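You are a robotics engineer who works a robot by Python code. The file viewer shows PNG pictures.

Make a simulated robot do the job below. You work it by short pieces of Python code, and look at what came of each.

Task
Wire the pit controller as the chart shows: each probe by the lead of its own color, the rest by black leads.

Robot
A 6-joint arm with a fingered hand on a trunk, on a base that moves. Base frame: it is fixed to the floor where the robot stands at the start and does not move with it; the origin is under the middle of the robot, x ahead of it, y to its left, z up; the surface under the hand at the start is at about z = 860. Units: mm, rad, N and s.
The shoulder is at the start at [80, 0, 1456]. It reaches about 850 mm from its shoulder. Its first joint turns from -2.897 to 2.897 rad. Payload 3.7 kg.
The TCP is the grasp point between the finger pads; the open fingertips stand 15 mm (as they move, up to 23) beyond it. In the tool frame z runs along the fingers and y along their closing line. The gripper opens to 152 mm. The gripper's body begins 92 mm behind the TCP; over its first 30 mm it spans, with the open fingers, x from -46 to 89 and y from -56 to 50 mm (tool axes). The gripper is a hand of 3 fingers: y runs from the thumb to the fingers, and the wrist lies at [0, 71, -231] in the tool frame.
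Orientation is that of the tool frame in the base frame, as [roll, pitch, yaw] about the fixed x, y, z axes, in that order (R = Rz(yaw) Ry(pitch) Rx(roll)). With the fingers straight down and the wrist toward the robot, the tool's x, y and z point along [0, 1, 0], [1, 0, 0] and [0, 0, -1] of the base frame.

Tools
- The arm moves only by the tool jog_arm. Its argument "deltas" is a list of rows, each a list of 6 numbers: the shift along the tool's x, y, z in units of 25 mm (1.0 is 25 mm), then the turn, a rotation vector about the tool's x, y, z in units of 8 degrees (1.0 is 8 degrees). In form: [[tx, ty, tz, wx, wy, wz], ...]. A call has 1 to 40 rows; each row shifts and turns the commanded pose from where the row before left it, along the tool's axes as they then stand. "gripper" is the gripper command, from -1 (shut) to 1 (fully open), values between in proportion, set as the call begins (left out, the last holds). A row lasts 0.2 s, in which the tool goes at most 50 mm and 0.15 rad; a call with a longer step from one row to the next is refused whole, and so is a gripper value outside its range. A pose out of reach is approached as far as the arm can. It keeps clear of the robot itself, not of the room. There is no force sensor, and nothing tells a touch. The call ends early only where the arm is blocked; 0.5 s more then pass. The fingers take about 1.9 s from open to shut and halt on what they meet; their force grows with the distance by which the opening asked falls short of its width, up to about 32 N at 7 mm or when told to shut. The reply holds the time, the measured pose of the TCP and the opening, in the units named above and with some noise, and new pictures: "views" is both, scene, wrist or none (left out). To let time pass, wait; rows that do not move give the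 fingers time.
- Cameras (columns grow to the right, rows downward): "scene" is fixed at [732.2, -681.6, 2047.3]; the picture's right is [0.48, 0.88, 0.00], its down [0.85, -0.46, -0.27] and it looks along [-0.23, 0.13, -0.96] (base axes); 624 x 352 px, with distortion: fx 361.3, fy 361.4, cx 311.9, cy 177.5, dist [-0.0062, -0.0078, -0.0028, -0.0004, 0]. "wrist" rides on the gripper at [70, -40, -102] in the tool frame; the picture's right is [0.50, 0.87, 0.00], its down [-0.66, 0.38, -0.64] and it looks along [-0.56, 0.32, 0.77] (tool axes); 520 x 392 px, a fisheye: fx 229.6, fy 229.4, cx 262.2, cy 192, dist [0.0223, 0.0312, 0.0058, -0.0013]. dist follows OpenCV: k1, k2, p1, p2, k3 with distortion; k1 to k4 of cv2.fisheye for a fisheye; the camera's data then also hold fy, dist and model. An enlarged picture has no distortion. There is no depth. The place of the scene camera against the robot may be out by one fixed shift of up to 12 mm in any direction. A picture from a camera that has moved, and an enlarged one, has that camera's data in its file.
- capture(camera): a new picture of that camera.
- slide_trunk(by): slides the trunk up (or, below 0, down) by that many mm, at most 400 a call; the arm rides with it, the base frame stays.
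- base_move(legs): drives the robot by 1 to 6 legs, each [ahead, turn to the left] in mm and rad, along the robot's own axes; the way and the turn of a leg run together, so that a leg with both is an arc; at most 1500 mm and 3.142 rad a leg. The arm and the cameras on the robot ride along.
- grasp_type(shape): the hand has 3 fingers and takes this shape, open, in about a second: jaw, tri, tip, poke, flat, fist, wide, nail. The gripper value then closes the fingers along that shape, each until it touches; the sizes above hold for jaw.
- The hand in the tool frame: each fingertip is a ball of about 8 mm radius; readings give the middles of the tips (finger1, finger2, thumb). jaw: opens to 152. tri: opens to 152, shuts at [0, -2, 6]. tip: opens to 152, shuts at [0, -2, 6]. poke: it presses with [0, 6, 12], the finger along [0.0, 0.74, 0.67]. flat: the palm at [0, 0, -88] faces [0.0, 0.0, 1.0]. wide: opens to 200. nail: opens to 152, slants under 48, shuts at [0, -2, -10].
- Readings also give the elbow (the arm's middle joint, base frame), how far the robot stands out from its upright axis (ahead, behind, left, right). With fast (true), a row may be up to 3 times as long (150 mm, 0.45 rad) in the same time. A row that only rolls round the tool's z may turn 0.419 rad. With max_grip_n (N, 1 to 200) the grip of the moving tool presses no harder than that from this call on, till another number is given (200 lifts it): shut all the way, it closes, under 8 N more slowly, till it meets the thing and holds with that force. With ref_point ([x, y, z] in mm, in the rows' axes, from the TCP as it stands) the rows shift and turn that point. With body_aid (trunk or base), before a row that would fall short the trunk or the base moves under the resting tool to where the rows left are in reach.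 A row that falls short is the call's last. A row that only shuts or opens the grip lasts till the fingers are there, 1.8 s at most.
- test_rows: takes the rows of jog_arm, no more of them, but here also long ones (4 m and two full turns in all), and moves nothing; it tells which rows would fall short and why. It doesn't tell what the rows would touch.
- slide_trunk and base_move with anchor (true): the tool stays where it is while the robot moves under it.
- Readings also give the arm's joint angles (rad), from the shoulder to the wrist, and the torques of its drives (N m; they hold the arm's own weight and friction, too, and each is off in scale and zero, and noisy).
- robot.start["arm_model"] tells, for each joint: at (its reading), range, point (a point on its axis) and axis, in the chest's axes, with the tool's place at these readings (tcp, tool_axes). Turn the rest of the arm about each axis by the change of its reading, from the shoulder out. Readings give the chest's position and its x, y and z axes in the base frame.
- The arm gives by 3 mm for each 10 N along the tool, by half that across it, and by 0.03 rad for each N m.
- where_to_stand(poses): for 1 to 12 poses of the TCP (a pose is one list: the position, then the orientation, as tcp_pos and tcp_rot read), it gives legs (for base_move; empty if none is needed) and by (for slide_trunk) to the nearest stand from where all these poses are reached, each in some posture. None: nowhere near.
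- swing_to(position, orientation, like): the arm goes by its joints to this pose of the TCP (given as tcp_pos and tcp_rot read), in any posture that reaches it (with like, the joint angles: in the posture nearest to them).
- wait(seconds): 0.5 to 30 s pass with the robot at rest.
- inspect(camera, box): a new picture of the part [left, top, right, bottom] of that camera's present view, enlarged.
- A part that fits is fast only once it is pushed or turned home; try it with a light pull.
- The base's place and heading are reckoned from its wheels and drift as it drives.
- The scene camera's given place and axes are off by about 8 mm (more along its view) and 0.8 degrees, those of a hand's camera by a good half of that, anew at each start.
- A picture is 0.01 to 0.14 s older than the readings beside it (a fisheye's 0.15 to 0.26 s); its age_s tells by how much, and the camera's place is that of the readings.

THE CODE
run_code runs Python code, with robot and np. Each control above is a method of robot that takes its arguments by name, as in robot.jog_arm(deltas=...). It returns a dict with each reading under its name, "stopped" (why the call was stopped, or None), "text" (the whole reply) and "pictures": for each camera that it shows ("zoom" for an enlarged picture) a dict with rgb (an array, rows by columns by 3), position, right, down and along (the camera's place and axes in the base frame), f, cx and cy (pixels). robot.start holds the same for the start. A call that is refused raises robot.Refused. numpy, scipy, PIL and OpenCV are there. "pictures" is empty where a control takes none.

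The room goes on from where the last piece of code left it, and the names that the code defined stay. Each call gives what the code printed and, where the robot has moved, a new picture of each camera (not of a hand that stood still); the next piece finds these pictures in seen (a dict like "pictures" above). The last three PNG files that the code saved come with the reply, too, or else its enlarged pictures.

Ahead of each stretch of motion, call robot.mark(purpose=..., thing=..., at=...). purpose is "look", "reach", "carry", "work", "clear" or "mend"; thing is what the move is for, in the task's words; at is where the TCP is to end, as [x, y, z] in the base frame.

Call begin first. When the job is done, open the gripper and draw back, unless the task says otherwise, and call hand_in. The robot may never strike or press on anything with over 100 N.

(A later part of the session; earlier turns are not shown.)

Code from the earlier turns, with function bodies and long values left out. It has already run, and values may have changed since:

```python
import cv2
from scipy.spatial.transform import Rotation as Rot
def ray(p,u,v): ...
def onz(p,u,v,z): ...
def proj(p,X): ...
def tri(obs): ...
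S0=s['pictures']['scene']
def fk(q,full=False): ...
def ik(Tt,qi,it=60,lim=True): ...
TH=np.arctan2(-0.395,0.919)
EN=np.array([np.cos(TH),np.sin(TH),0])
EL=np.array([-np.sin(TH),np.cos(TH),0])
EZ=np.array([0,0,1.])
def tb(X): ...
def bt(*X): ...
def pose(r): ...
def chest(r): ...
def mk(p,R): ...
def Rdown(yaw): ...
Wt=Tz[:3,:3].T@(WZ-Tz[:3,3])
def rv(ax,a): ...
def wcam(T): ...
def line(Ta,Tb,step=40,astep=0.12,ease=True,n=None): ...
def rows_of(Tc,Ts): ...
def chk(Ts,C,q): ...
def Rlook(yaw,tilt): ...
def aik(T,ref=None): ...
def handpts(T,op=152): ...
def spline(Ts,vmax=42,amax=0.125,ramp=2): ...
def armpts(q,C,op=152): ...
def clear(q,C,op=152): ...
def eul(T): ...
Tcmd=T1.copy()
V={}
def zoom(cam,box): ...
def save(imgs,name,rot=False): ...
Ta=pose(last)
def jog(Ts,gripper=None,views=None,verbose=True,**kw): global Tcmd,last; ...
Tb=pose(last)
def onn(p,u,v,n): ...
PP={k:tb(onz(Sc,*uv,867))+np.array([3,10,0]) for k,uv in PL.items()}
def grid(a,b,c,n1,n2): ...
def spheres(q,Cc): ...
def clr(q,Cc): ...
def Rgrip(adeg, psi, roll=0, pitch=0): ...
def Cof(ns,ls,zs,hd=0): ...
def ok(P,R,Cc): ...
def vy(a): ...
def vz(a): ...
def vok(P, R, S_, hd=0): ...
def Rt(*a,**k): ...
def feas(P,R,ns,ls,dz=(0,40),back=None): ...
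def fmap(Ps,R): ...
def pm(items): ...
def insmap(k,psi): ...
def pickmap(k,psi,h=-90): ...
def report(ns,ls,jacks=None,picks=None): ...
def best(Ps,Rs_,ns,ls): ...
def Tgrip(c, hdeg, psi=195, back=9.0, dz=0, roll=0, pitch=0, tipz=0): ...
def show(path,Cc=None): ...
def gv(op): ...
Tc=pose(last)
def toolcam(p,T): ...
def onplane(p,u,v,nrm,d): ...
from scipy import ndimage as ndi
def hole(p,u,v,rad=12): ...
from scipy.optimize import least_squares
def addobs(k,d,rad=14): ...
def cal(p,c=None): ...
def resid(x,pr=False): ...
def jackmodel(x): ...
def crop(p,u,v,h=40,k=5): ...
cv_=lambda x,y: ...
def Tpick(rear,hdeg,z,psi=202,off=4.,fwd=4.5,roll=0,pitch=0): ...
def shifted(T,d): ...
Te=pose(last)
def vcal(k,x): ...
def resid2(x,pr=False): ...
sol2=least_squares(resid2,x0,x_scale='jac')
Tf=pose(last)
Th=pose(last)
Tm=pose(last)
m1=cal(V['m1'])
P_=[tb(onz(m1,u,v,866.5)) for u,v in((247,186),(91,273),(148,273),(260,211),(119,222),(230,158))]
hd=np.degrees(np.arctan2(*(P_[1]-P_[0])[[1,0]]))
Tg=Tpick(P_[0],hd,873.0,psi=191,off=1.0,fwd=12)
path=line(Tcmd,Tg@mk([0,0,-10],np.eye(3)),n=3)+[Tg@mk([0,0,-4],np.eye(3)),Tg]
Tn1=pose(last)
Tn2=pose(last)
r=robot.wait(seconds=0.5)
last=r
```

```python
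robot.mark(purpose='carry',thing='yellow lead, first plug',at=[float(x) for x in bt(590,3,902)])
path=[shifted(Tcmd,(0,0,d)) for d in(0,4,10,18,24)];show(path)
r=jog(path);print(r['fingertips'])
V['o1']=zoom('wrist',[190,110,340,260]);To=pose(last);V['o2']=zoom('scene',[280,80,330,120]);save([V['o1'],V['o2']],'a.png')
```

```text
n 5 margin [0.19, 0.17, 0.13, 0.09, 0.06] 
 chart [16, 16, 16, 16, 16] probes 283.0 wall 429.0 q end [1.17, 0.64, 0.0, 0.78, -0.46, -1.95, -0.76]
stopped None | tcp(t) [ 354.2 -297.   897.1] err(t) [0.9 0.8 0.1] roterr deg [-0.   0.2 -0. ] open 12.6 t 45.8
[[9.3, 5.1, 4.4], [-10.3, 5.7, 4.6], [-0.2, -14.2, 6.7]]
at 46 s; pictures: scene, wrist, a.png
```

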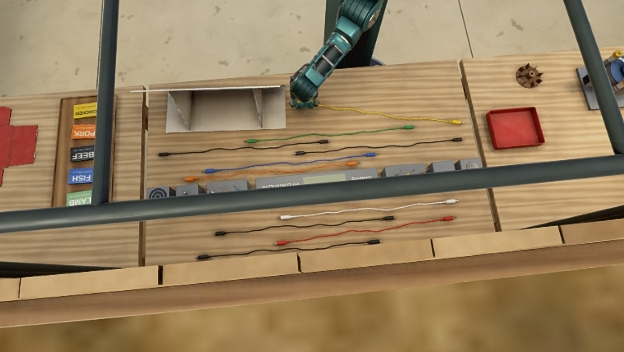

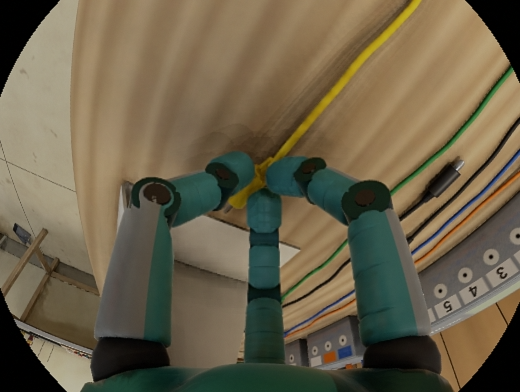

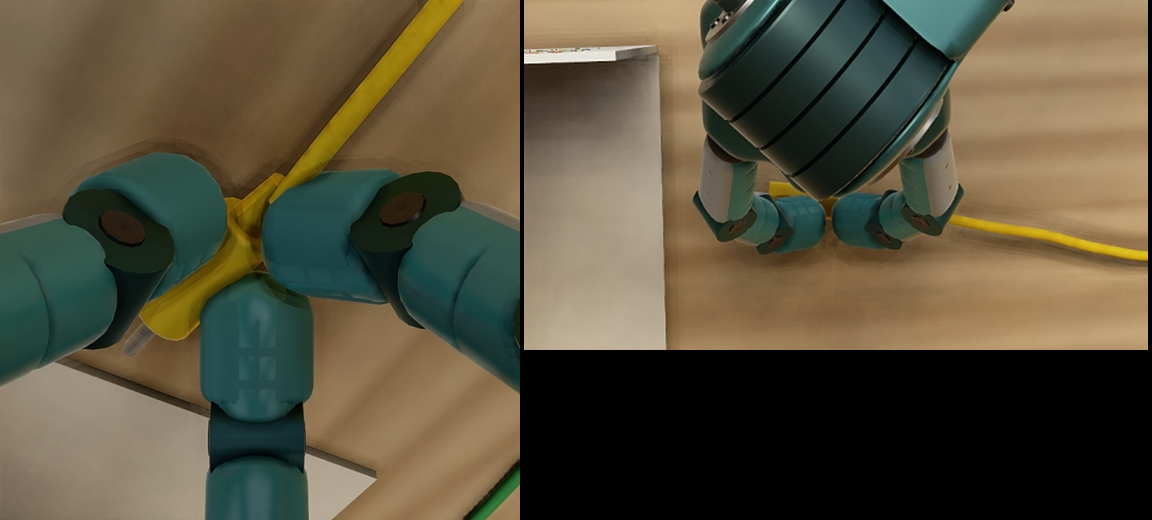

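```python
def unit(v): v=np.array(v,float);return v/np.linalg.norm(v)
def dirv(psi,el): return np.array([np.cos(psi)*np.cos(el),np.sin(psi)*np.cos(el),np.sin(el)])
def outline(p,F,a,dims,n=14):
    # F: centre of the body's front face, a: axis toward the pin. Returns 3D silhouette points, tangents, tags
    rho,L,rp,Lp=dims;o=np.array(p['position']);w=o-F;wp=w-a*(w@a);d=np.linalg.norm(wp);e1=wp/d;e2=np.cross(a,e1)
    P=[];Tn=[];tag=[]
    for r_,s0,s1,nn,tg in((rho,-L+2,-2,n,0),(rp,1.0,Lp-rp-0.3,6,1)):
        c=r_/d;sn=np.sqrt(1-c*c)
        for sg in(1,-1):
            for s_ in np.linspace(s0,s1,nn):
                X=F+a*s_+r_*(c*e1+sg*sn*e2)
                if tg==1 and w@a<0 and s_<np.sqrt(max(rho**2-rp**2,0))*(-(w@a))/d+0.8: continue
                P.append(X);Tn.append(a);tag.append(tg)
    behind=w@a<0
    for t in np.linspace(-1.15,1.15,9):
        sgn=1 if behind else -1
        P.append(F+(rho-0.25)*(sgn*np.cos(t)*e1+np.sin(t)*e2)-a*0.25);Tn.append(-sgn*np.sin(t)*e1+np.cos(t)*e2);tag.append(2 if abs(t)>0.5 else 5)
        sgn=-1 if (o-(F-a*L))@a<0 else 1
        if abs(t)>0.75: P.append(F-a*(L-0.25)+(rho-0.25)*(sgn*np.cos(t)*e1+np.sin(t)*e2));Tn.append(-sgn*np.sin(t)*e1+np.cos(t)*e2);tag.append(3)
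    Cc=F+a*(Lp-rp);v=unit(o-Cc);g1=unit(a-v*(a@v));g2=np.cross(v,g1)
    for t in np.linspace(-1,1,5): P.append(Cc+rp*(np.cos(t)*g1+np.sin(t)*g2));Tn.append(-np.sin(t)*g1+np.cos(t)*g2);tag.append(4)
    return np.array(P),np.array(Tn),np.array(tag)
def tealmask(rgb):
    r_,g,b=[ndi.gaussian_filter(rgb[...,i].astype(float),0.8) for i in range(3)]
    return ((g>r_*1.35+3)&(b>r_*1.2+2)&(b>0.62*g)&(b<1.45*g))
def draw(p,pts,cols,name=None,box=None,k=3):
    im=p['rgb'].copy()
    if box is None:
        allp=np.concatenate(pts);x0,y0=np.maximum(allp.min(0)-35,0).astype(int);x1,y1=(allp.max(0)+35).astype(int)
    else: x0,y0,x1,y1=box
    im=cv2.resize(im[y0:y1,x0:x1],None,fx=k,fy=k,interpolation=cv2.INTER_CUBIC)
    im=np.clip(255*(im/255.)**0.75,0,255).astype(np.uint8)
    for q,c in zip(pts,cols):
        for u,v in q: cv2.circle(im,(int(round(((u-x0+.5)*k-.5)*4)),int(round(((v-y0+.5)*k-.5)*4))),7,c,-1,cv2.LINE_AA,2)
    return im
def edges(p,P,Tn,rng,lab,teal,thr=1.5):
    uv=proj(p,P);t=proj(p,P+Tn*0.3)-uv;t/=np.linalg.norm(t,axis=1,keepdims=True);nr=np.c_[-t[:,1],t[:,0]]
    ss=np.arange(-rng,rng+.01,0.25);out=[];ok_=[]
    for q,n_,t_ in zip(uv,nr,t):
        xy=q+ss[:,None,None]*n_+np.array([-1.5,0,1.5])[None,:,None]*t_
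        pr=np.stack([ndi.map_coordinates(lab[...,c],[xy[...,1],xy[...,0]],order=1,mode='nearest').mean(1) for c in range(3)],1)
        g=np.linalg.norm(np.gradient(pr,0.25,axis=0),axis=1);gw=g*np.exp(-0.5*(ss/(rng*0.8))**2);i=gw.argmax()
        while 0<i<len(g)-1 and max(g[i-1],g[i+1])>g[i]: i+=1 if g[i+1]>g[i-1] else -1
        e=q+ss[i]*n_;out.append(e)
        inb=(0<=e).all() and e[0]<teal.shape[1]-1 and e[1]<teal.shape[0]-1
        ok_.append(inb and 0<i<len(g)-1 and g[i]>thr and not teal[int(round(e[1])),int(round(e[0]))])
    return np.array(out),nr,np.array(ok_)
def fitplug(p,build,x0,sig,rngs=(9,5,3,2.5),skip=(5,),mask=None):
    lab=cv2.cvtColor(p['rgb'],cv2.COLOR_RGB2LAB).astype(float)*[0.7,1,1];lab=ndi.gaussian_filter(lab,(0.9,0.9,0))
    teal=ndi.binary_dilation(ndi.binary_opening(tealmask(p['rgb']),iterations=2),iterations=4)
    if mask is not None: teal|=mask
    x=np.array(x0,float);x0=x.copy()
    for rng in rngs:
        P,Tn,tag=outline(p,*build(x));E,nr,g=edges(p,P,Tn,rng,lab,teal);g&=~np.isin(tag,skip)
        F0,a0,d0=build(x);N=len(P)
        def f(y):
            Q=outline(p,*build(y))[0]
            if len(Q)!=N:
                F,a,_=build(y);Rr=Rot.align_vectors([a],[a0])[0];Q=F+Rr.apply(P-F0)
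            return np.r_[(((proj(p,Q)-E)*nr).sum(1))[g],(y-x0)/sig*0.6]
        so=least_squares(f,x,loss='cauchy',f_scale=0.25*rng,x_scale=sig,diff_step=None);x=so.x
    P,Tn,tag=outline(p,*build(x));res=so.fun[:g.sum()]
    return x,draw(p,[proj(p,P),E[g]],[(255,0,255),(0,255,255)]),(int(g.sum()),round(float(np.median(np.abs(res))),2))
TZ=860.6
ims=[]
for k,F0,h in(('m1',(343,-322),-104),('n1',(343,-322),-104),('e1',(339,-326),-102.5)):
    p=cal(V[k]);bd=lambda x:(bt(x[0],x[1],TZ+x[3]),bt(dirv(x[2],0)),x[3:7])
    x,im,st=fitplug(p,bd,[*F0,np.radians(h),6.25,30,2.2,11.4],np.array([5,5,.1,1,3,.5,2]),rngs=(12,9,5,3,2.5));print(k,np.round(x,2).tolist(),st);ims.append(im)
save(ims,'a.png')
```

```text
m1 [342.83, -320.09, -1.82, 6.46, 28.27, 1.75, 13.22] (51, 0.03)
n1 [342.96, -321.23, -1.82, 6.54, 28.41, 1.76, 12.99] (49, 0.04)
e1 [339.62, -324.51, -1.78, 6.41, 28.11, 1.75, 13.21] (51, 0.03)
at 46 s; pictures: none, as the robot has not moved
```

```python
DIM=np.array([6.48,28.25,1.75,13.1])
def inhand(p,T,x0,dims=DIM,sig=np.array([4,4,4,.2,.2]),rngs=(12,9,5,3,2.5),**k):
    pt=toolcam(cal(p),T)
    bd=lambda x:(x[:3],dirv(x[3],x[4]),dims)
    x,im,st=fitplug(pt,bd,x0,sig,rngs=rngs,**k)
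    print('front',x[:3],'psi %.1f el %.1f'%tuple(np.degrees(x[3:5])),'pin tip',x[:3]+dirv(*x[3:5])*dims[3],st)
    return x,im
x,im=inhand(V['o1'],To,[-25,-9,8,np.radians(190),0])
x2,im2=inhand(V['n3'],pose(robot.wait(seconds=0.5)) if False else Tn2,[-25,-9,7,np.radians(190),0])
save([im,im2],'fit.png')
V['o3']=zoom('wrist',[210,140,310,240]);r=robot.wait(seconds=0.5);print(r['fingertips'],r['opening'])
```

```text
front [-29.   -7.8  15.3] psi 188.9 el -0.9 pin tip [-42.   -9.8  15.1] (21, 0.42)
front [-25.7  -8.7   4.8] psi 189.3 el -0.4 pin tip [-38.6 -10.8   4.7] (28, 0.19)
[[9.3, 5.1, 4.4], [-10.3, 5.7, 4.6], [-0.2, -14.2, 6.7]] 12.6
at 46 s; pictures: scene, wrist, fit.png
```

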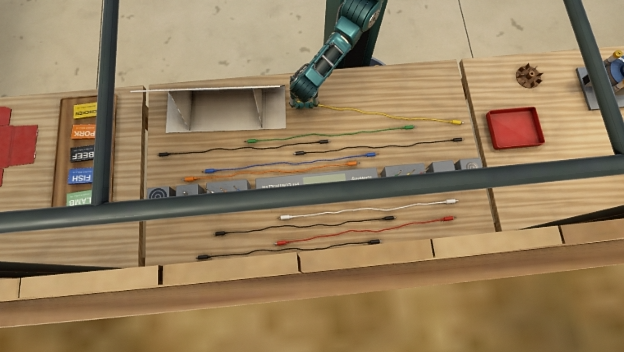

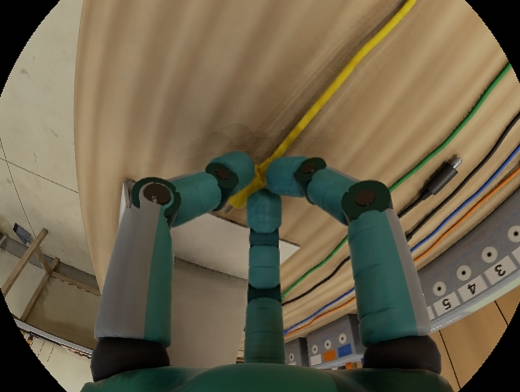

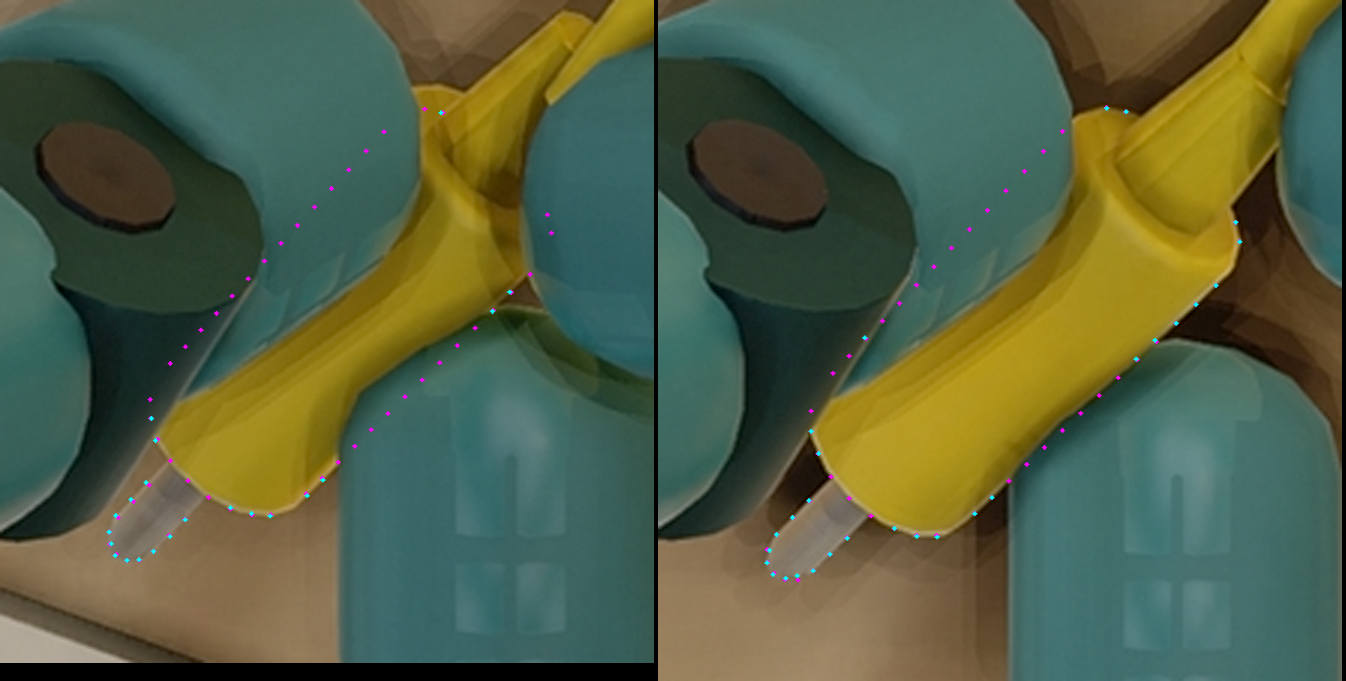

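```python
JM=jackmodel(sol2.x[6:18]);print({k:v.round(1).tolist() for k,v in JM.items()})
def Rins(psi,el=0,pitch=0,roll=0,yaw=0):
    # hand orientation for a plug at (psi,el) in the tool (deg; el>0 = nose toward tool z); pitch>0 leans the hand back (nose up)
    R=Rdown(TH+np.radians(psi))
    return rv(EN,np.radians(roll))@rv(EZ,np.radians(yaw))@rv(-EL,np.radians(pitch+el))@R
def Tat(Pt,Xw,R): return mk(bt(Xw)-R@np.array(Pt),R)
xh=np.array([-26,-9.5,7.5,np.radians(189),0]);tip=xh[:3]+dirv(*xh[3:5])*13.1
R=Rins(189,0,10);print(tb(R@dirv(*xh[3:5])),tb(R@Wt))
Tp=Tat(tip,JM['yellow']+[-25,0,-2],R)
Tm1=mk(bt(400,-215,903),Rgrip(-65,189));Tm2=mk(bt(480,-60,903),Rins(189,0,6,yaw=-18))
path=spline([Tcmd,Tm1,Tm2,Tp],vmax=30,amax=0.12);show(path)
print(robot.test_rows(deltas=rows_of(Tcmd,path))['text'])
```

```text
{'A': [616.4, -115.7, 900.0], 'P': [616.6, -152.8, 900.0], 'j1': [616.9, -189.8, 900.0], 'j2': [617.1, -226.9, 900.0], 'j3': [617.4, -264.0, 900.0], 'j4': [617.6, -301.0, 900.0], 'j5': [617.9, -338.1, 900.0], 'j6': [618.1, -375.2, 900.0], 'D': [618.4, -412.2, 900.0], 'F': [618.6, -449.3, 900.0], 'red': [615.3, 43.4, 900.0], 'yellow': [615.6, 3.3, 900.0], 'green': [615.9, -36.8, 900.0], 'blue': [619.1, -527.5, 900.0], 'orange': [619.4, -567.6, 900.0], 'white': [619.7, -607.7, 900.0], 'Abox': [614.2, 219.3, 900.0], 'Pbox': [614.8, 128.8, 900.0], 'Dbox': [620.2, -693.7, 900.0], 'Fbox': [620.8, -784.1, 900.0]}
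[1.  0.  0.2] [-51.   69.8 225.2]
n 18 margin [0.05, 0.05, 0.05, 0.06, 0.07, 0.09, 0.11, 0.14, 0.17, 0.2, 0.24, 0.27, 0.32, 0.37, 0.43, 0.51, 0.56, 0.58] 
 chart [20, 29, 43, 59, 76, 94, 114, 136, 160, 184, 210, 232, 247, 262, 279, 296, 308, 315] probes 79.0 wall 323.0 q end [0.3, 0.4, 0.0, 1.19, -0.73, -1.42, -1.51]
every row is in reach
fingertips at the last pose, as now bent (base frame): [[501.0, -202.0, 893.0], [520.0, -206.0, 896.0], [506.0, -224.0, 892.0]]
at 46 s; pictures: scene, wrist
```

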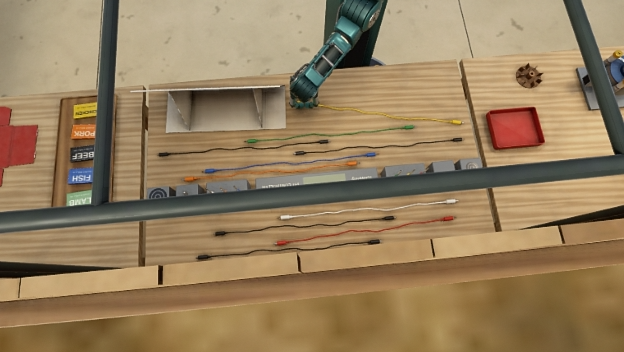

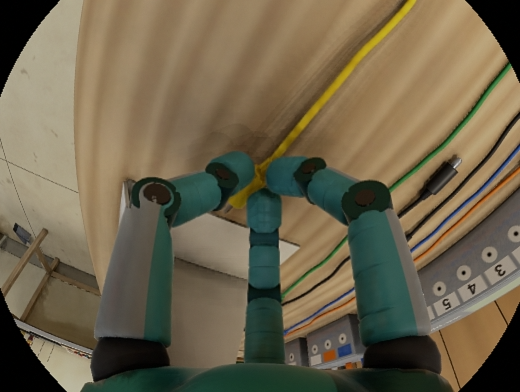

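```python
robot.mark(purpose='carry',thing='yellow lead to the yellow probe',at=[float(x) for x in Tat(tip,JM['yellow']+[13,0,0],R)[:3,3]])
r=jog(path);print(r['fingertips'])
V['p']=robot.capture(camera='wrist')['pictures']['wrist'];V['p1']=zoom('wrist',[160,140,310,290]);Tp_=pose(last);V['p2']=zoom('scene',[330,90,480,190]);save([V['p1'],V['p2']],'a.png')
```

```text
stopped None | tcp(t) [550.    8.5 898.6] err(t) [ 0.3 -0.2  0.2] roterr deg [0.2 0.1 0.2] open 12.6 t 50.3
[[9.3, 5.1, 4.4], [-10.3, 5.7, 4.6], [-0.2, -14.2, 6.7]]
at 50 s; pictures: scene, wrist, a.png
```

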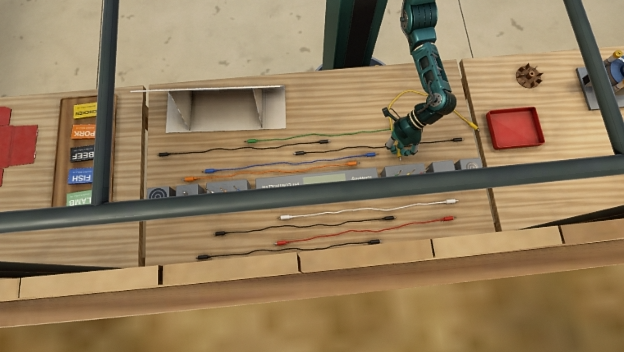

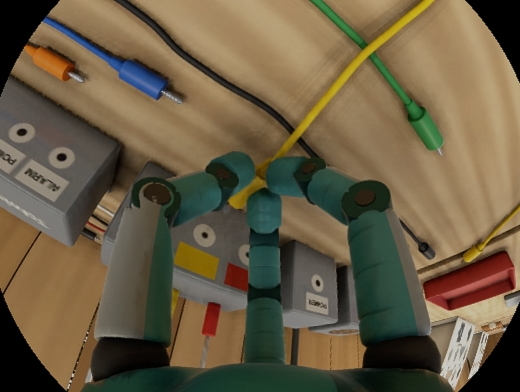

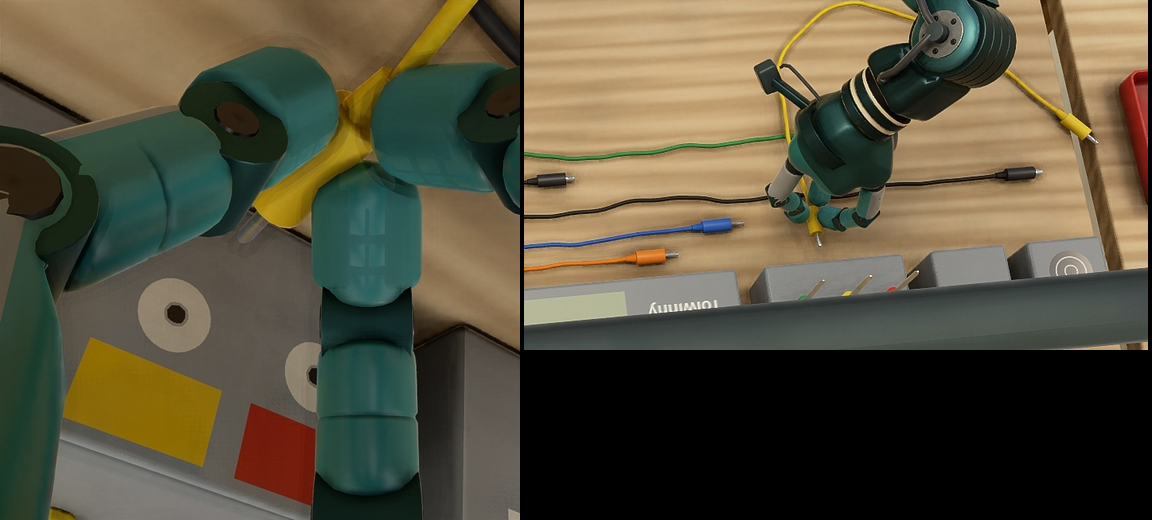

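```python
def fitring(p,X0,R_=None,rngs=(10,5,3),mask=None,fixz=None):
    lab=cv2.cvtColor(p['rgb'],cv2.COLOR_RGB2LAB).astype(float)*[0.7,.3,.3];lab=ndi.gaussian_filter(lab,(0.9,0.9,0))
    teal=ndi.binary_dilation(ndi.binary_opening(tealmask(p['rgb']),iterations=2),iterations=5)
    if mask is not None: teal|=mask
    th=np.linspace(0,2*np.pi,60,endpoint=False);U=np.outer(np.cos(th),EL)+np.outer(np.sin(th),EZ);Tn=np.outer(-np.sin(th),EL)+np.outer(np.cos(th),EZ)
    x=np.array(X0,float);bd=(lambda y:bt(y)+R_*U) if R_ else (lambda y:bt(y[0],y[1],fixz)+y[2]*U)
    for rng in rngs:
        E,nr,g=edges(p,bd(x),Tn,rng,lab,teal,thr=3)
        so=least_squares(lambda y:((proj(p,bd(y))-E)*nr).sum(1)[g],x,loss='cauchy',f_scale=0.15*rng);x=so.x
    return x,draw(p,[proj(p,bd(x)),E[g]],[(255,0,255),(0,255,255)]),(int(g.sum()),round(float(np.median(np.abs(so.fun))),2))
for k,js in(('a1',('j3','j2','j1','P','A')),('a2',('green','yellow','red','Pbox'))):
    for j in js:
        x,im,st=fitring(vcal(k,sol2.x),[*JM[j][:2],10],fixz=900.,rngs=(6,4,3));print(k,j,np.round(x,2).tolist(),st)
p1=cal(V['p1']);X0=tb(onz(p1,176,315,900));print(X0)
x,im,st=fitring(p1,[X0[0],X0[1],10],fixz=900.);print(np.round(x,2).tolist(),st)
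xj,imj,st=fitring(p1,X0,R_=10.);print(np.round(xj,2).tolist(),st)
V['p3']=zoom('wrist',[195,140,295,240])
xh,im=inhand(V['p3'],Tp_,[-26,-9.5,7.5,np.radians(189),0],rngs=(7,4,3,2.5))
xh2,im2=inhand(V['p1'],Tp_,xh,rngs=(4,3,2.5))
save([imj,cv2.resize(im,None,fx=.67,fy=.67),im2],'fit.png')
```

```text
a1 j3 [617.81, -263.94, 9.15] (60, 0.02)
a1 j2 [617.53, -226.86, 9.08] (60, 0.03)
a1 j1 [617.29, -189.76, 9.15] (60, 0.01)
a1 P [617.02, -152.78, 9.15] (60, 0.0)
a1 A [616.78, -115.67, 9.09] (60, 0.01)
a2 green [616.14, -36.95, 9.05] (60, 0.03)
a2 yellow [615.84, 3.16, 9.08] (60, 0.05)
a2 red [615.55, 43.25, 9.07] (60, 0.01)
a2 Pbox [614.97, 128.63, 9.06] (60, 0.03)
[620.7   7.2 900. ]
[620.48, 6.82, 9.28] (60, 0.24)
[631.9, 10.74, 893.47] (60, 0.24)
front [-25.7 -10.7   5.4] psi 190.6 el -1.5 pin tip [-38.6 -13.1   5. ] (7, 0.22)
front [-28.  -11.2   4.4] psi 193.2 el -13.7 pin tip [-40.3 -14.1   1.3] (8, 0.18)
at 50 s; pictures: fit.png
```

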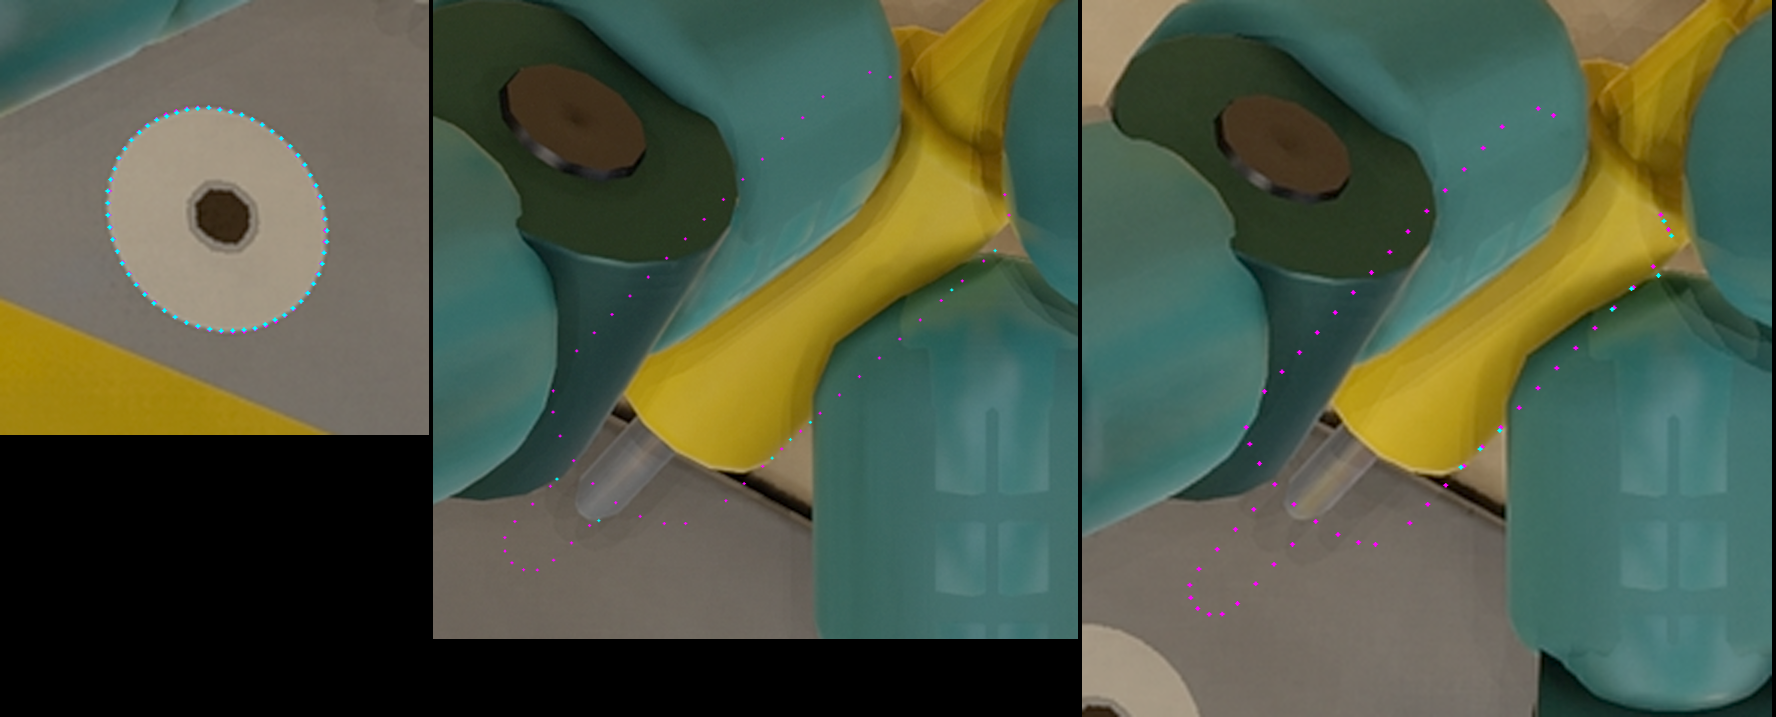

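```python
DIM=np.array([6.5,28.0,1.75,13.0]);RING=9.0
def colmask(rgb,col):
    hsv=cv2.cvtColor(cv2.GaussianBlur(rgb,(0,0),0.7),cv2.COLOR_RGB2HSV).astype(int);H,S_,V_=hsv[...,0]*2,hsv[...,1],hsv[...,2]
    if col=='yellow': return (H>40)&(H<65)&(S_>170)
    if col=='orange': return (H>10)&(H<34)&(S_>185)&(V_>70)
    if col=='green': return (H>85)&(H<150)&(S_>110)
    if col=='blue': return (H>205)&(H<245)&(S_>120)
    if col=='red': return ((H<12)|(H>345))&(S_>150)
    if col=='black': return (V_<75)&(S_<95)
    if col=='white': return (V_>105)&(S_<75)
def fingermask(rgb):
    t=ndi.binary_opening(tealmask(rgb),iterations=2)
    r_,g,b=[ndi.gaussian_filter(rgb[...,i].astype(float),0.8) for i in range(3)]
    dk=(g>r_*1.08+1)&(g<60)&(b>0.5*g)&(r_>0.4*g)
    t=t|ndi.binary_opening(dk,iterations=3)
    return ndi.binary_fill_holes(ndi.binary_closing(np.pad(t,6,mode='edge'),iterations=4))[6:-6,6:-6]
TH_=np.linspace(0,2*np.pi,24,endpoint=False)
def bodypoly(p,F,a,dims):
    e1=unit(np.cross(a,[0.1,0.2,1]));e2=np.cross(a,e1);U=np.outer(np.cos(TH_),e1)+np.outer(np.sin(TH_),e2)
    return proj(p,np.r_[F+dims[0]*U,F-a*dims[1]+dims[0]*U]),proj(p,np.r_[F-a*dims[1]+3.9*U,F-a*(dims[1]+9)+2.9*U]),proj(p,np.r_[F+dims[2]*U,F+a*(dims[3]-.7)+dims[2]*U])
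def fill(shape,q,sc=1):
    m=np.zeros(shape,np.uint8);cv2.fillConvexPoly(m,cv2.convexHull(np.round(q*sc*8).astype(np.int32)),1,cv2.LINE_8,3);return m
def regionfit(p,col,build,x0,sig,seed=0,N=250,its=7):
    rgb=p['rgb'];sc=0.5;M=colmask(rgb,col);Fm=fingermask(rgb)&~M
    W=cv2.resize(np.where(M,1.,np.where(Fm,0.,-1.)),None,fx=sc,fy=sc,interpolation=cv2.INTER_AREA)
    rg=np.random.default_rng(seed);x0=np.array(x0,float);mu=x0.copy();Cv=np.diag(sig**2)
    def score(x):
        b,rl,pn=bodypoly(p,*build(x));mb=fill(W.shape,b,sc);mr=fill(W.shape,rl,sc)&~mb
        return W[mb>0].sum()+0.5*W[mr>0].sum()-6*(((x-x0)/sig)**2).sum()
    for it in range(its):
        X=rg.multivariate_normal(mu,Cv,N);sc_=np.array([score(x) for x in X]);E=X[np.argsort(-sc_)[:N//8]]
        mu=E.mean(0);Cv=np.cov(E.T)*1.3+np.diag((sig*0.01)**2)
    return mu
def inhand(p,T,x0,col,dims=DIM,sig=np.array([4,4,4,.15,.15]),rngs=(5,3.5,2.5,2.5),glob=True,**k):
    pt=toolcam(cal(p),T);bd=lambda x:(x[:3],dirv(x[3],x[4]),dims)
    x1=regionfit(pt,col,bd,x0,sig) if glob else np.array(x0)
    x,im,st=fitplug(pt,bd,x1,sig,rngs=rngs,mask=ndi.binary_dilation(fingermask(p['rgb'])&~colmask(p['rgb'],col),iterations=3),**k)
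    print('region',x1[:3],np.degrees(x1[3:]),'| front',x[:3],'psi %.1f el %.1f'%tuple(np.degrees(x[3:5])),'tip',x[:3]+dirv(*x[3:5])*dims[3],st)
    return x,im
x00=[-26,-9.5,8,np.radians(189),0];ims=[]
for k,T in(('n3',Tn2),('o1',To),('o3',To),('p1',Tp_),('p3',Tp_)):
    x,im=inhand(V[k],T,x00,'yellow');ims.append(cv2.resize(im,None,fx=600/im.shape[0],fy=600/im.shape[0]))
save(ims[2:],'fit.png');_=robot.capture(camera='wrist')
```

```text
region [-27.7  -7.8   8.2] [190.3  -1.4] | front [-25.3  -8.8   4.3] psi 189.5 el -0.9 tip [-38.1 -11.    4.2] (26, 0.21)
region [-24.5  -9.6  11.4] [190.5  -3.5] | front [-23.3  -9.8   9.3] psi 187.7 el -0.0 tip [-36.2 -11.5   9.3] (22, 0.18)
region [-24.2  -9.6  10.9] [190.5  -3.7] | front [-23.7  -9.7   9.5] psi 187.9 el -0.5 tip [-36.5 -11.5   9.4] (22, 0.21)
region [-26.2  -7.2  13.6] [187.8   1.8] | front [-25.1  -7.7  11. ] psi 187.0 el -0.0 tip [-38.   -9.3  11. ] (22, 0.4)
region [-27.   -6.9  14.1] [188.4  -0.4] | front [-24.5  -7.9  10.3] psi 187.2 el -0.5 tip [-37.4  -9.5  10.2] (21, 0.26)
at 50 s; pictures: fit.png
```

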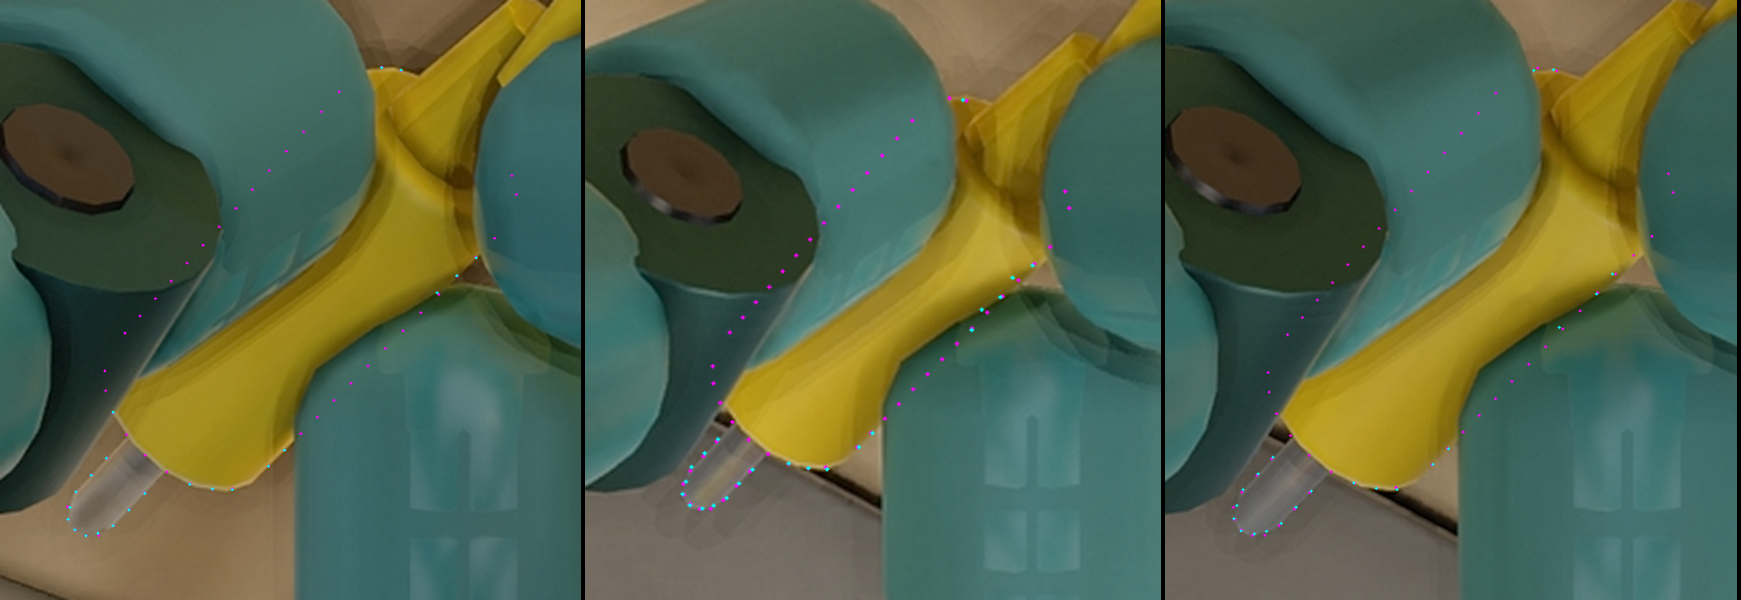

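```python
def toolpose(p):
    A=np.array([p['right'],p['down'],p['along']]).T
    R=Rot.from_matrix(A@CAMR0).as_matrix();return mk(p['position']-R@CAMp0,R)
CAMp0=np.array([70,-40,-102.])
Ts_=[(V['a'],Ta),(V['b'],Tb),(V['c'],Tc),(V['d'],Td if 'Td' in globals() else None),(V['e1'],Te),(V['f1'],Tf),(V['h1'],Th),(V['m1'],Tm),(V['n1'],Tn1),(V['o1'],To),(V['p1'],Tp_)]
As=[]
for p,T in Ts_:
    if T is None: continue
    t=toolcam(p,T);A=np.array([t['right'],t['down'],t['along']]);As.append(A);print(t['position'],np.round(t['along'],4).tolist())
CAMR0=Rot.from_matrix(As).mean().as_matrix();print(np.round(CAMR0,4).tolist())
def ontable(p,col,c,hdeg,dims=DIM,sig=np.array([6,6,.2]),glob=True,rngs=(5,3.5,2.5),z=None):
    z=TZ+6.5 if z is None else z
    bd=lambda x:(bt(x[0],x[1],z)+bt(dirv(x[2],0))*dims[1]/2,bt(dirv(x[2],0)),dims)
    x0=[c[0],c[1],np.radians(hdeg)]
    x1=regionfit(p,col,bd,x0,sig,N=160,its=6) if glob else x0
    x,im,st=fitplug(p,bd,x1,sig,rngs=rngs,skip=())
    return x,im,st
def zoomat(cam,X,half,ref=None):
    if cam=='wrist': uv=proj(cal(ref if ref is not None else robot.capture(camera='wrist')['pictures']['wrist']),bt(X))[0];W_,H_=520,392
    else: uv=proj(S0,bt(X))[0];W_,H_=624,352
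    hx=half if cam=='wrist' else half*624/352
    u=np.clip(uv[0],hx,W_-hx);v=np.clip(uv[1],half,H_-half)
    return zoom(cam,[u-hx,v-half,u+hx,v+half])
ims=[]
for k,col in(('blueL','blue'),('orangeL','orange'),('greenL','green')):
    pw=cal(zoomat('wrist',PP[k],45,V['p']));x,im,st=ontable(pw,col,PP[k],90);ims.append(cv2.resize(im,None,fx=300/im.shape[0],fy=300/im.shape[0]))
    ps=zoomat('scene',PP[k],29);x2,im,st2=ontable(ps,col,PP[k]-[3,10,0],90,rngs=(3,2.5,2));ims.append(cv2.resize(im,None,fx=300/im.shape[0],fy=300/im.shape[0]))
    print(k,x[:2],np.degrees(x[2]).round(1),st,x2[:2],np.degrees(x2[2]).round(1),st2,'diff',x[:2]-x2[:2])
save(ims[:4],'fit.png')
V['p4']=zoomat('scene',(585,-5,900),29);save([cv2.resize(V['p4']['rgb'],None,fx=2,fy=2,interpolation=cv2.INTER_CUBIC)],'a.png')
```

```text
[  69.   -39.5 -103.1] [-0.5557, 0.3221, 0.7664]
[  69.4  -41.7 -102.3] [-0.5562, 0.322, 0.7661]
[  70.1  -39.9 -102.3] [-0.5581, 0.3213, 0.765]
[  68.6  -39.6 -101.7] [-0.5575, 0.3216, 0.7653]
[  68.5  -39.7 -102.6] [-0.5548, 0.3235, 0.7666]
[  68.5  -38.6 -102.8] [-0.5566, 0.3233, 0.7654]
[  69.2  -38.9 -101.6] [-0.5569, 0.3233, 0.7651]
[  70.7  -39.4 -103.9] [-0.5583, 0.3246, 0.7634]
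[  70.1  -40.6 -103. ] [-0.5563, 0.3212, 0.7663]
[  69.6  -38.6 -102.6] [-0.5566, 0.3198, 0.7668]
[[0.5004, 0.8658, -0.0005], [-0.663, 0.3829, -0.6433], [-0.5567, 0.3223, 0.7656]]
blueL [555.2 -85.4] 92.0 (45, 0.32) [553.6 -97.6] 91.3 (56, 0.35) diff [ 1.5 12.2]
orangeL [ 582.5 -152.8] 91.2 (52, 0.14) [ 579.8 -166.1] 90.8 (55, 0.47) diff [ 2.8 13.3]
greenL [463.4  63.3] 91.3 (49, 0.5) [466.8  49.2] 91.4 (11, 0.33) diff [-3.4 14.1]
at 50 s; pictures: fit.png, a.png
```

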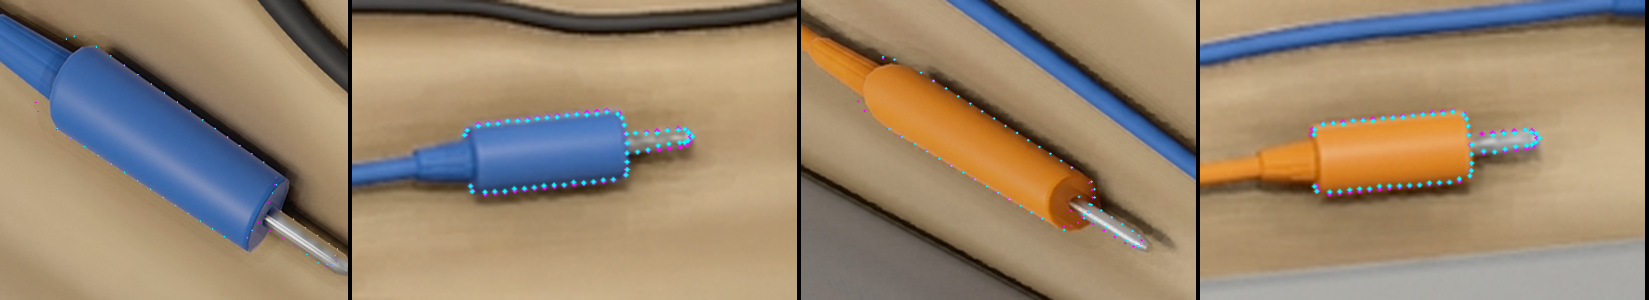

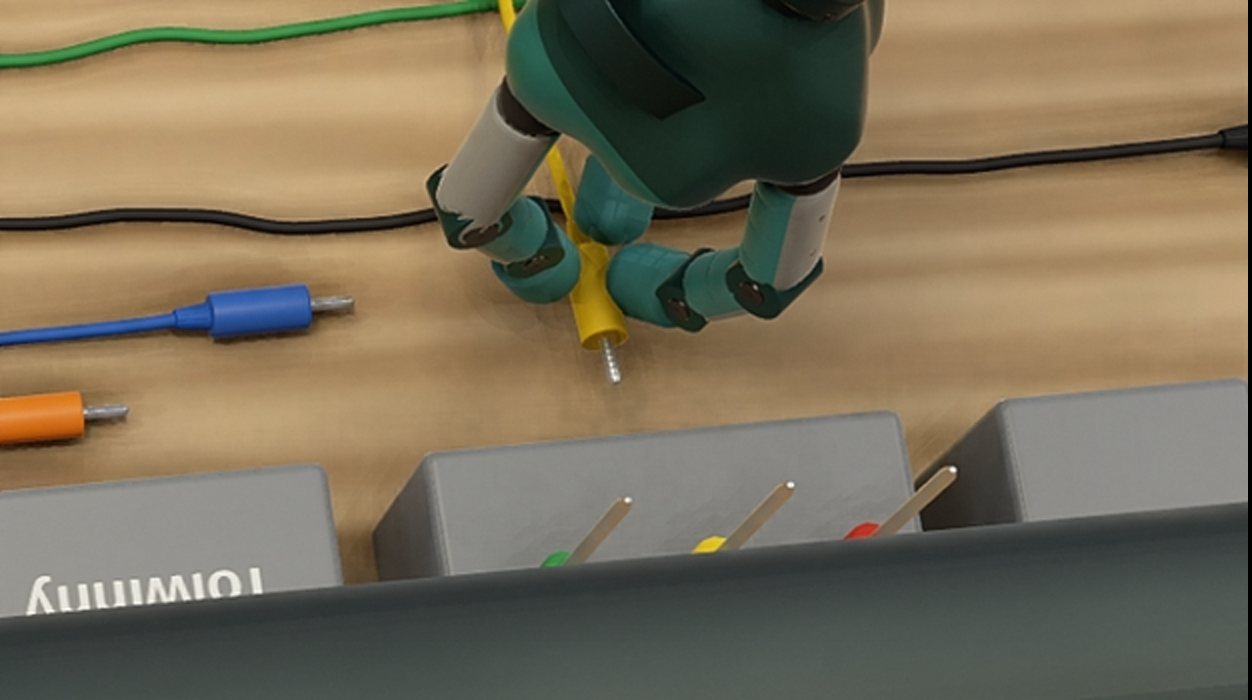

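```python
for k,pts in(('c6',((104,159),(142,415),(400,363))),('a1',((492,268),(480,396),(0,87))),('a2',((75,124),(22,278),(246,186),(260,287)))):
    p=vcal(k,sol2.x);print(k,[onn(p,u,v,JM['j4' if k!='a2' else 'yellow'][0]) for u,v in pts])
V['p5']=zoom('wrist',[130,195,260,325])
xj,imj,st=fitring(p1,X0,R_=9.0);print('jack',np.round(xj,2).tolist(),st)
print('top edge',[onn(p1,u,v,xj[0]) for u,v in((62,437),(200,492))],'bottom edge',[onn(p1,u,v,xj[0]) for u,v in((5,76),(300,236))])
ps=V['p4']
for zt in(938,940):
    e1=tb(onz(ps,460/2,450/2,zt));e2=tb(onz(ps,860/2,413/2,zt));print(zt,e1,e2,tb(onz(ps,425/2,465/2,zt)),tb(onz(ps,899/2,425/2,zt)))
for z in(897,900,903): print('tip scene',z,tb(onz(ps,615.5/2,383/2,z)))
Tp2=toolpose(V['p1'])
x,im=inhand(V['p3'],Tp2,x00,'yellow');xh=x.copy();tip=x[:3]+dirv(*x[3:5])*13
tw=tb(Tp2[:3,:3]@tip+Tp2[:3,3]);rd=unit(tw-tb(p1['position']));print('tip wrist',tw,'rel jack',tw-xj,np.round(rd,2).tolist())
for d in(-3,0,3): print(d,tw+rd*d-xj)
save([V['p5']],'a.png')
```

```text
c6 [array([ 617.6, -473.5,  860.2]), array([ 617.6, -473.4,  935.2]), array([ 617.6, -385.3,  935.8])]
a1 [array([617.6, -88.7, 859.4]), array([617.6, -90. , 934.8]), array([ 617.6, -303.9,  862.6])]
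a2 [array([615.6, -60.7, 863.6]), array([615.6, -87.6, 973.3]), array([615.6,  66.6, 861.2]), array([615.6,  65. , 935.4])]
jack [615.94, 5.26, 902.59] (60, 0.24)
top edge [array([615.9,  -8.5, 936.2]), array([615.9,  22.2, 937.3])] bottom edge [array([615.9, -51.6, 865.1]), array([615.9,  33.1, 864.2])]
938 [621.1 -63.6 938. ] [620.4  44.2 938. ] [624.4 -73.5 938. ] [624.6  54.  938. ]
940 [621.6 -64.1 940. ] [621.   43.5 940. ] [624.9 -74.  940. ] [625.2  53.3 940. ]
tip scene 897 [593.8  -7.7 897. ]
tip scene 900 [594.7  -8.6 900. ]
tip scene 903 [595.6  -9.5 903. ]
region [-26.8  -7.7  14.7] [188.    0.3] | front [-24.   -8.9  10.6] psi 187.1 el -0.5 tip [-36.9 -10.5  10.5] (21, 0.17)
tip wrist [589.4   5.  895.3] rel jack [-26.6  -0.2  -7.3] [0.75, 0.32, -0.58]
-3 [-28.8  -1.2  -5.5]
0 [-26.6  -0.2  -7.3]
3 [-24.3   0.7  -9. ]
at 50 s; pictures: a.png
```

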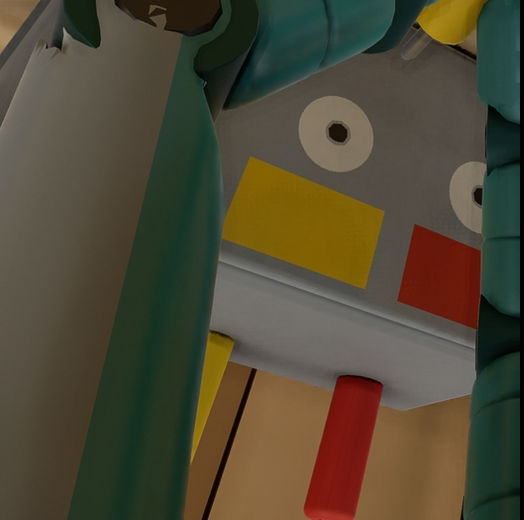

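```python
def view(box=[175,150,285,260]):
    p=zoom('wrist',box);return p,toolpose(p)
def measure(col,xh,Xj,refit=True,box=[175,150,285,260],dims=DIM,name='fit.png',glob=False):
    p,T=view(box);pc=cal(p);ims=[]
    if refit:
        x,im=inhand(p,T,xh,col,dims=dims,glob=glob,sig=np.array([2,2,2,.05,.03]));ims.append(im)
    else: x=xh
    pt=toolcam(pc,T);b,rl,pn=bodypoly(pt,x[:3],dirv(*x[3:5]),dims)
    mk_=ndi.binary_dilation((fill(p['rgb'].shape[:2],b)|fill(p['rgb'].shape[:2],pn))>0,iterations=7)|ndi.binary_dilation(fingermask(p['rgb']),iterations=4)
    xj,imj,st=fitring(pc,Xj,R_=RING,rngs=(16,9,5,3),mask=mk_);ims.append(imj)
    a=tb(T[:3,:3]@dirv(*x[3:5]));tw=tb(T[:3,:3]@x[:3]+T[:3,3])+a*dims[3]
    print('jack',xj,st,'tip-jack',tw-xj,'plug yaw %.1f pitch %.1f'%(np.degrees(np.arctan2(a[1],a[0])),np.degrees(np.arcsin(a[2]))))
    save([p['rgb']]+[cv2.resize(i,None,fx=520/i.shape[0],fy=520/i.shape[0]) for i in ims],name)
    return dict(p=p,T=T,x=x,xj=xj,rel=tw-xj,a=a)
rel=tw-xj
d=np.array([-3,0,-0.5])-rel
path=[shifted(Tcmd,d*np.array(f)) for f in((.3,.5,.5),(.65,.9,.9),(.9,1,1),(1,1,1))]
jog(path)
ms=measure('yellow',xh,xj)
```

```text
stopped None | tcp(t) [573.2   9.4 904.7] err(t) [-0.   0.5 -0.5] roterr deg [0.2 0.1 0.1] open 12.6 t 51.5
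region [-24.   -8.9  10.6] [187.1  -0.5] | front [-23.9  -8.9  10.5] psi 187.9 el -0.4 tip [-36.7 -10.7  10.4] (21, 0.21)
jack [615.2   2.5 902.4] (33, 0.21) tip-jack [-2.6  1.6 -0.9] plug yaw 1.2 pitch 10.4
at 52 s; pictures: scene, wrist, fit.png
```

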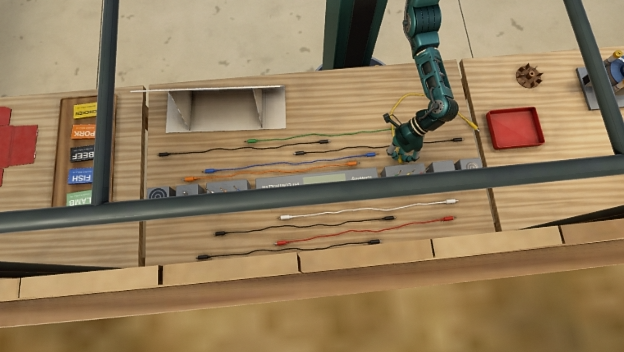

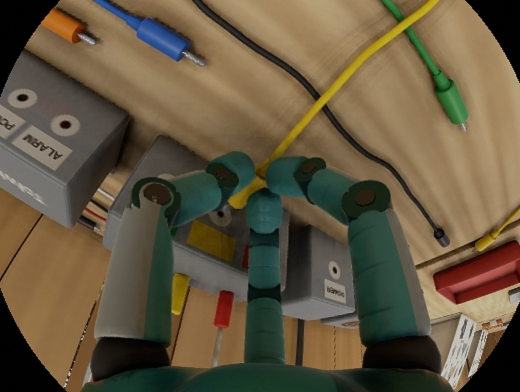

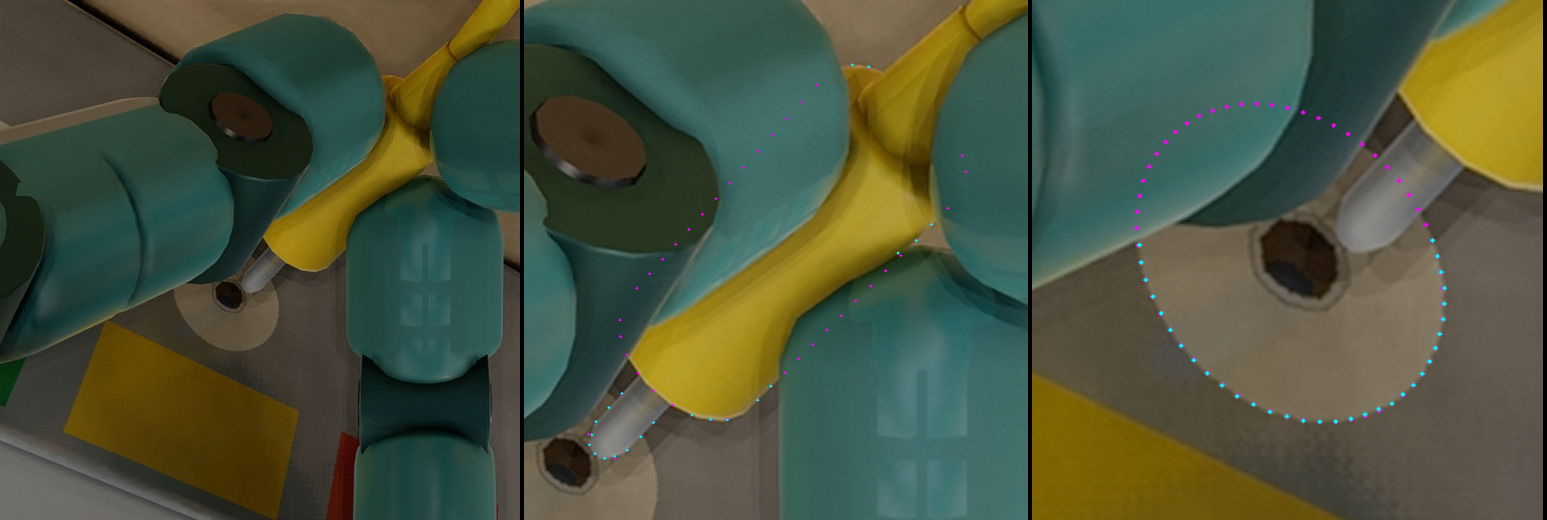

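```python
robot.mark(purpose='work',thing='yellow lead into the yellow probe',at=[float(x) for x in shifted(Tcmd,(15.6,-1.6,8))[:3,3]])
T0_=Tcmd.copy()
path=[shifted(T0_,d) for d in((0.5,-1.6,0.5),(2.5,-1.6,0.9),(5,-1.6,1.3),(7,-1.6,1.6))]
r=jog(path);print(r['fingertips'],r['joint torques'])
ms=measure('yellow',xh,ms['xj'],refit=False)
```

```text
stopped None | tcp(t) [577.5   7.  906. ] err(t) [-2.7 -0.3 -0.8] roterr deg [0.2 0.2 0.2] open 12.1 t 52.7
[[9.3, 5.1, 4.4], [-10.6, 5.9, 4.3], [-0.2, -14.2, 6.7]] [-0.11, 16.93, 1.6, 6.39, -0.61, 0.87, 0.2]
jack [613.4   1.6 902.7] (26, 0.17) tip-jack [5.1 0.8 0.2] plug yaw 2.0 pitch 10.3
at 53 s; pictures: scene, wrist, fit.png
```

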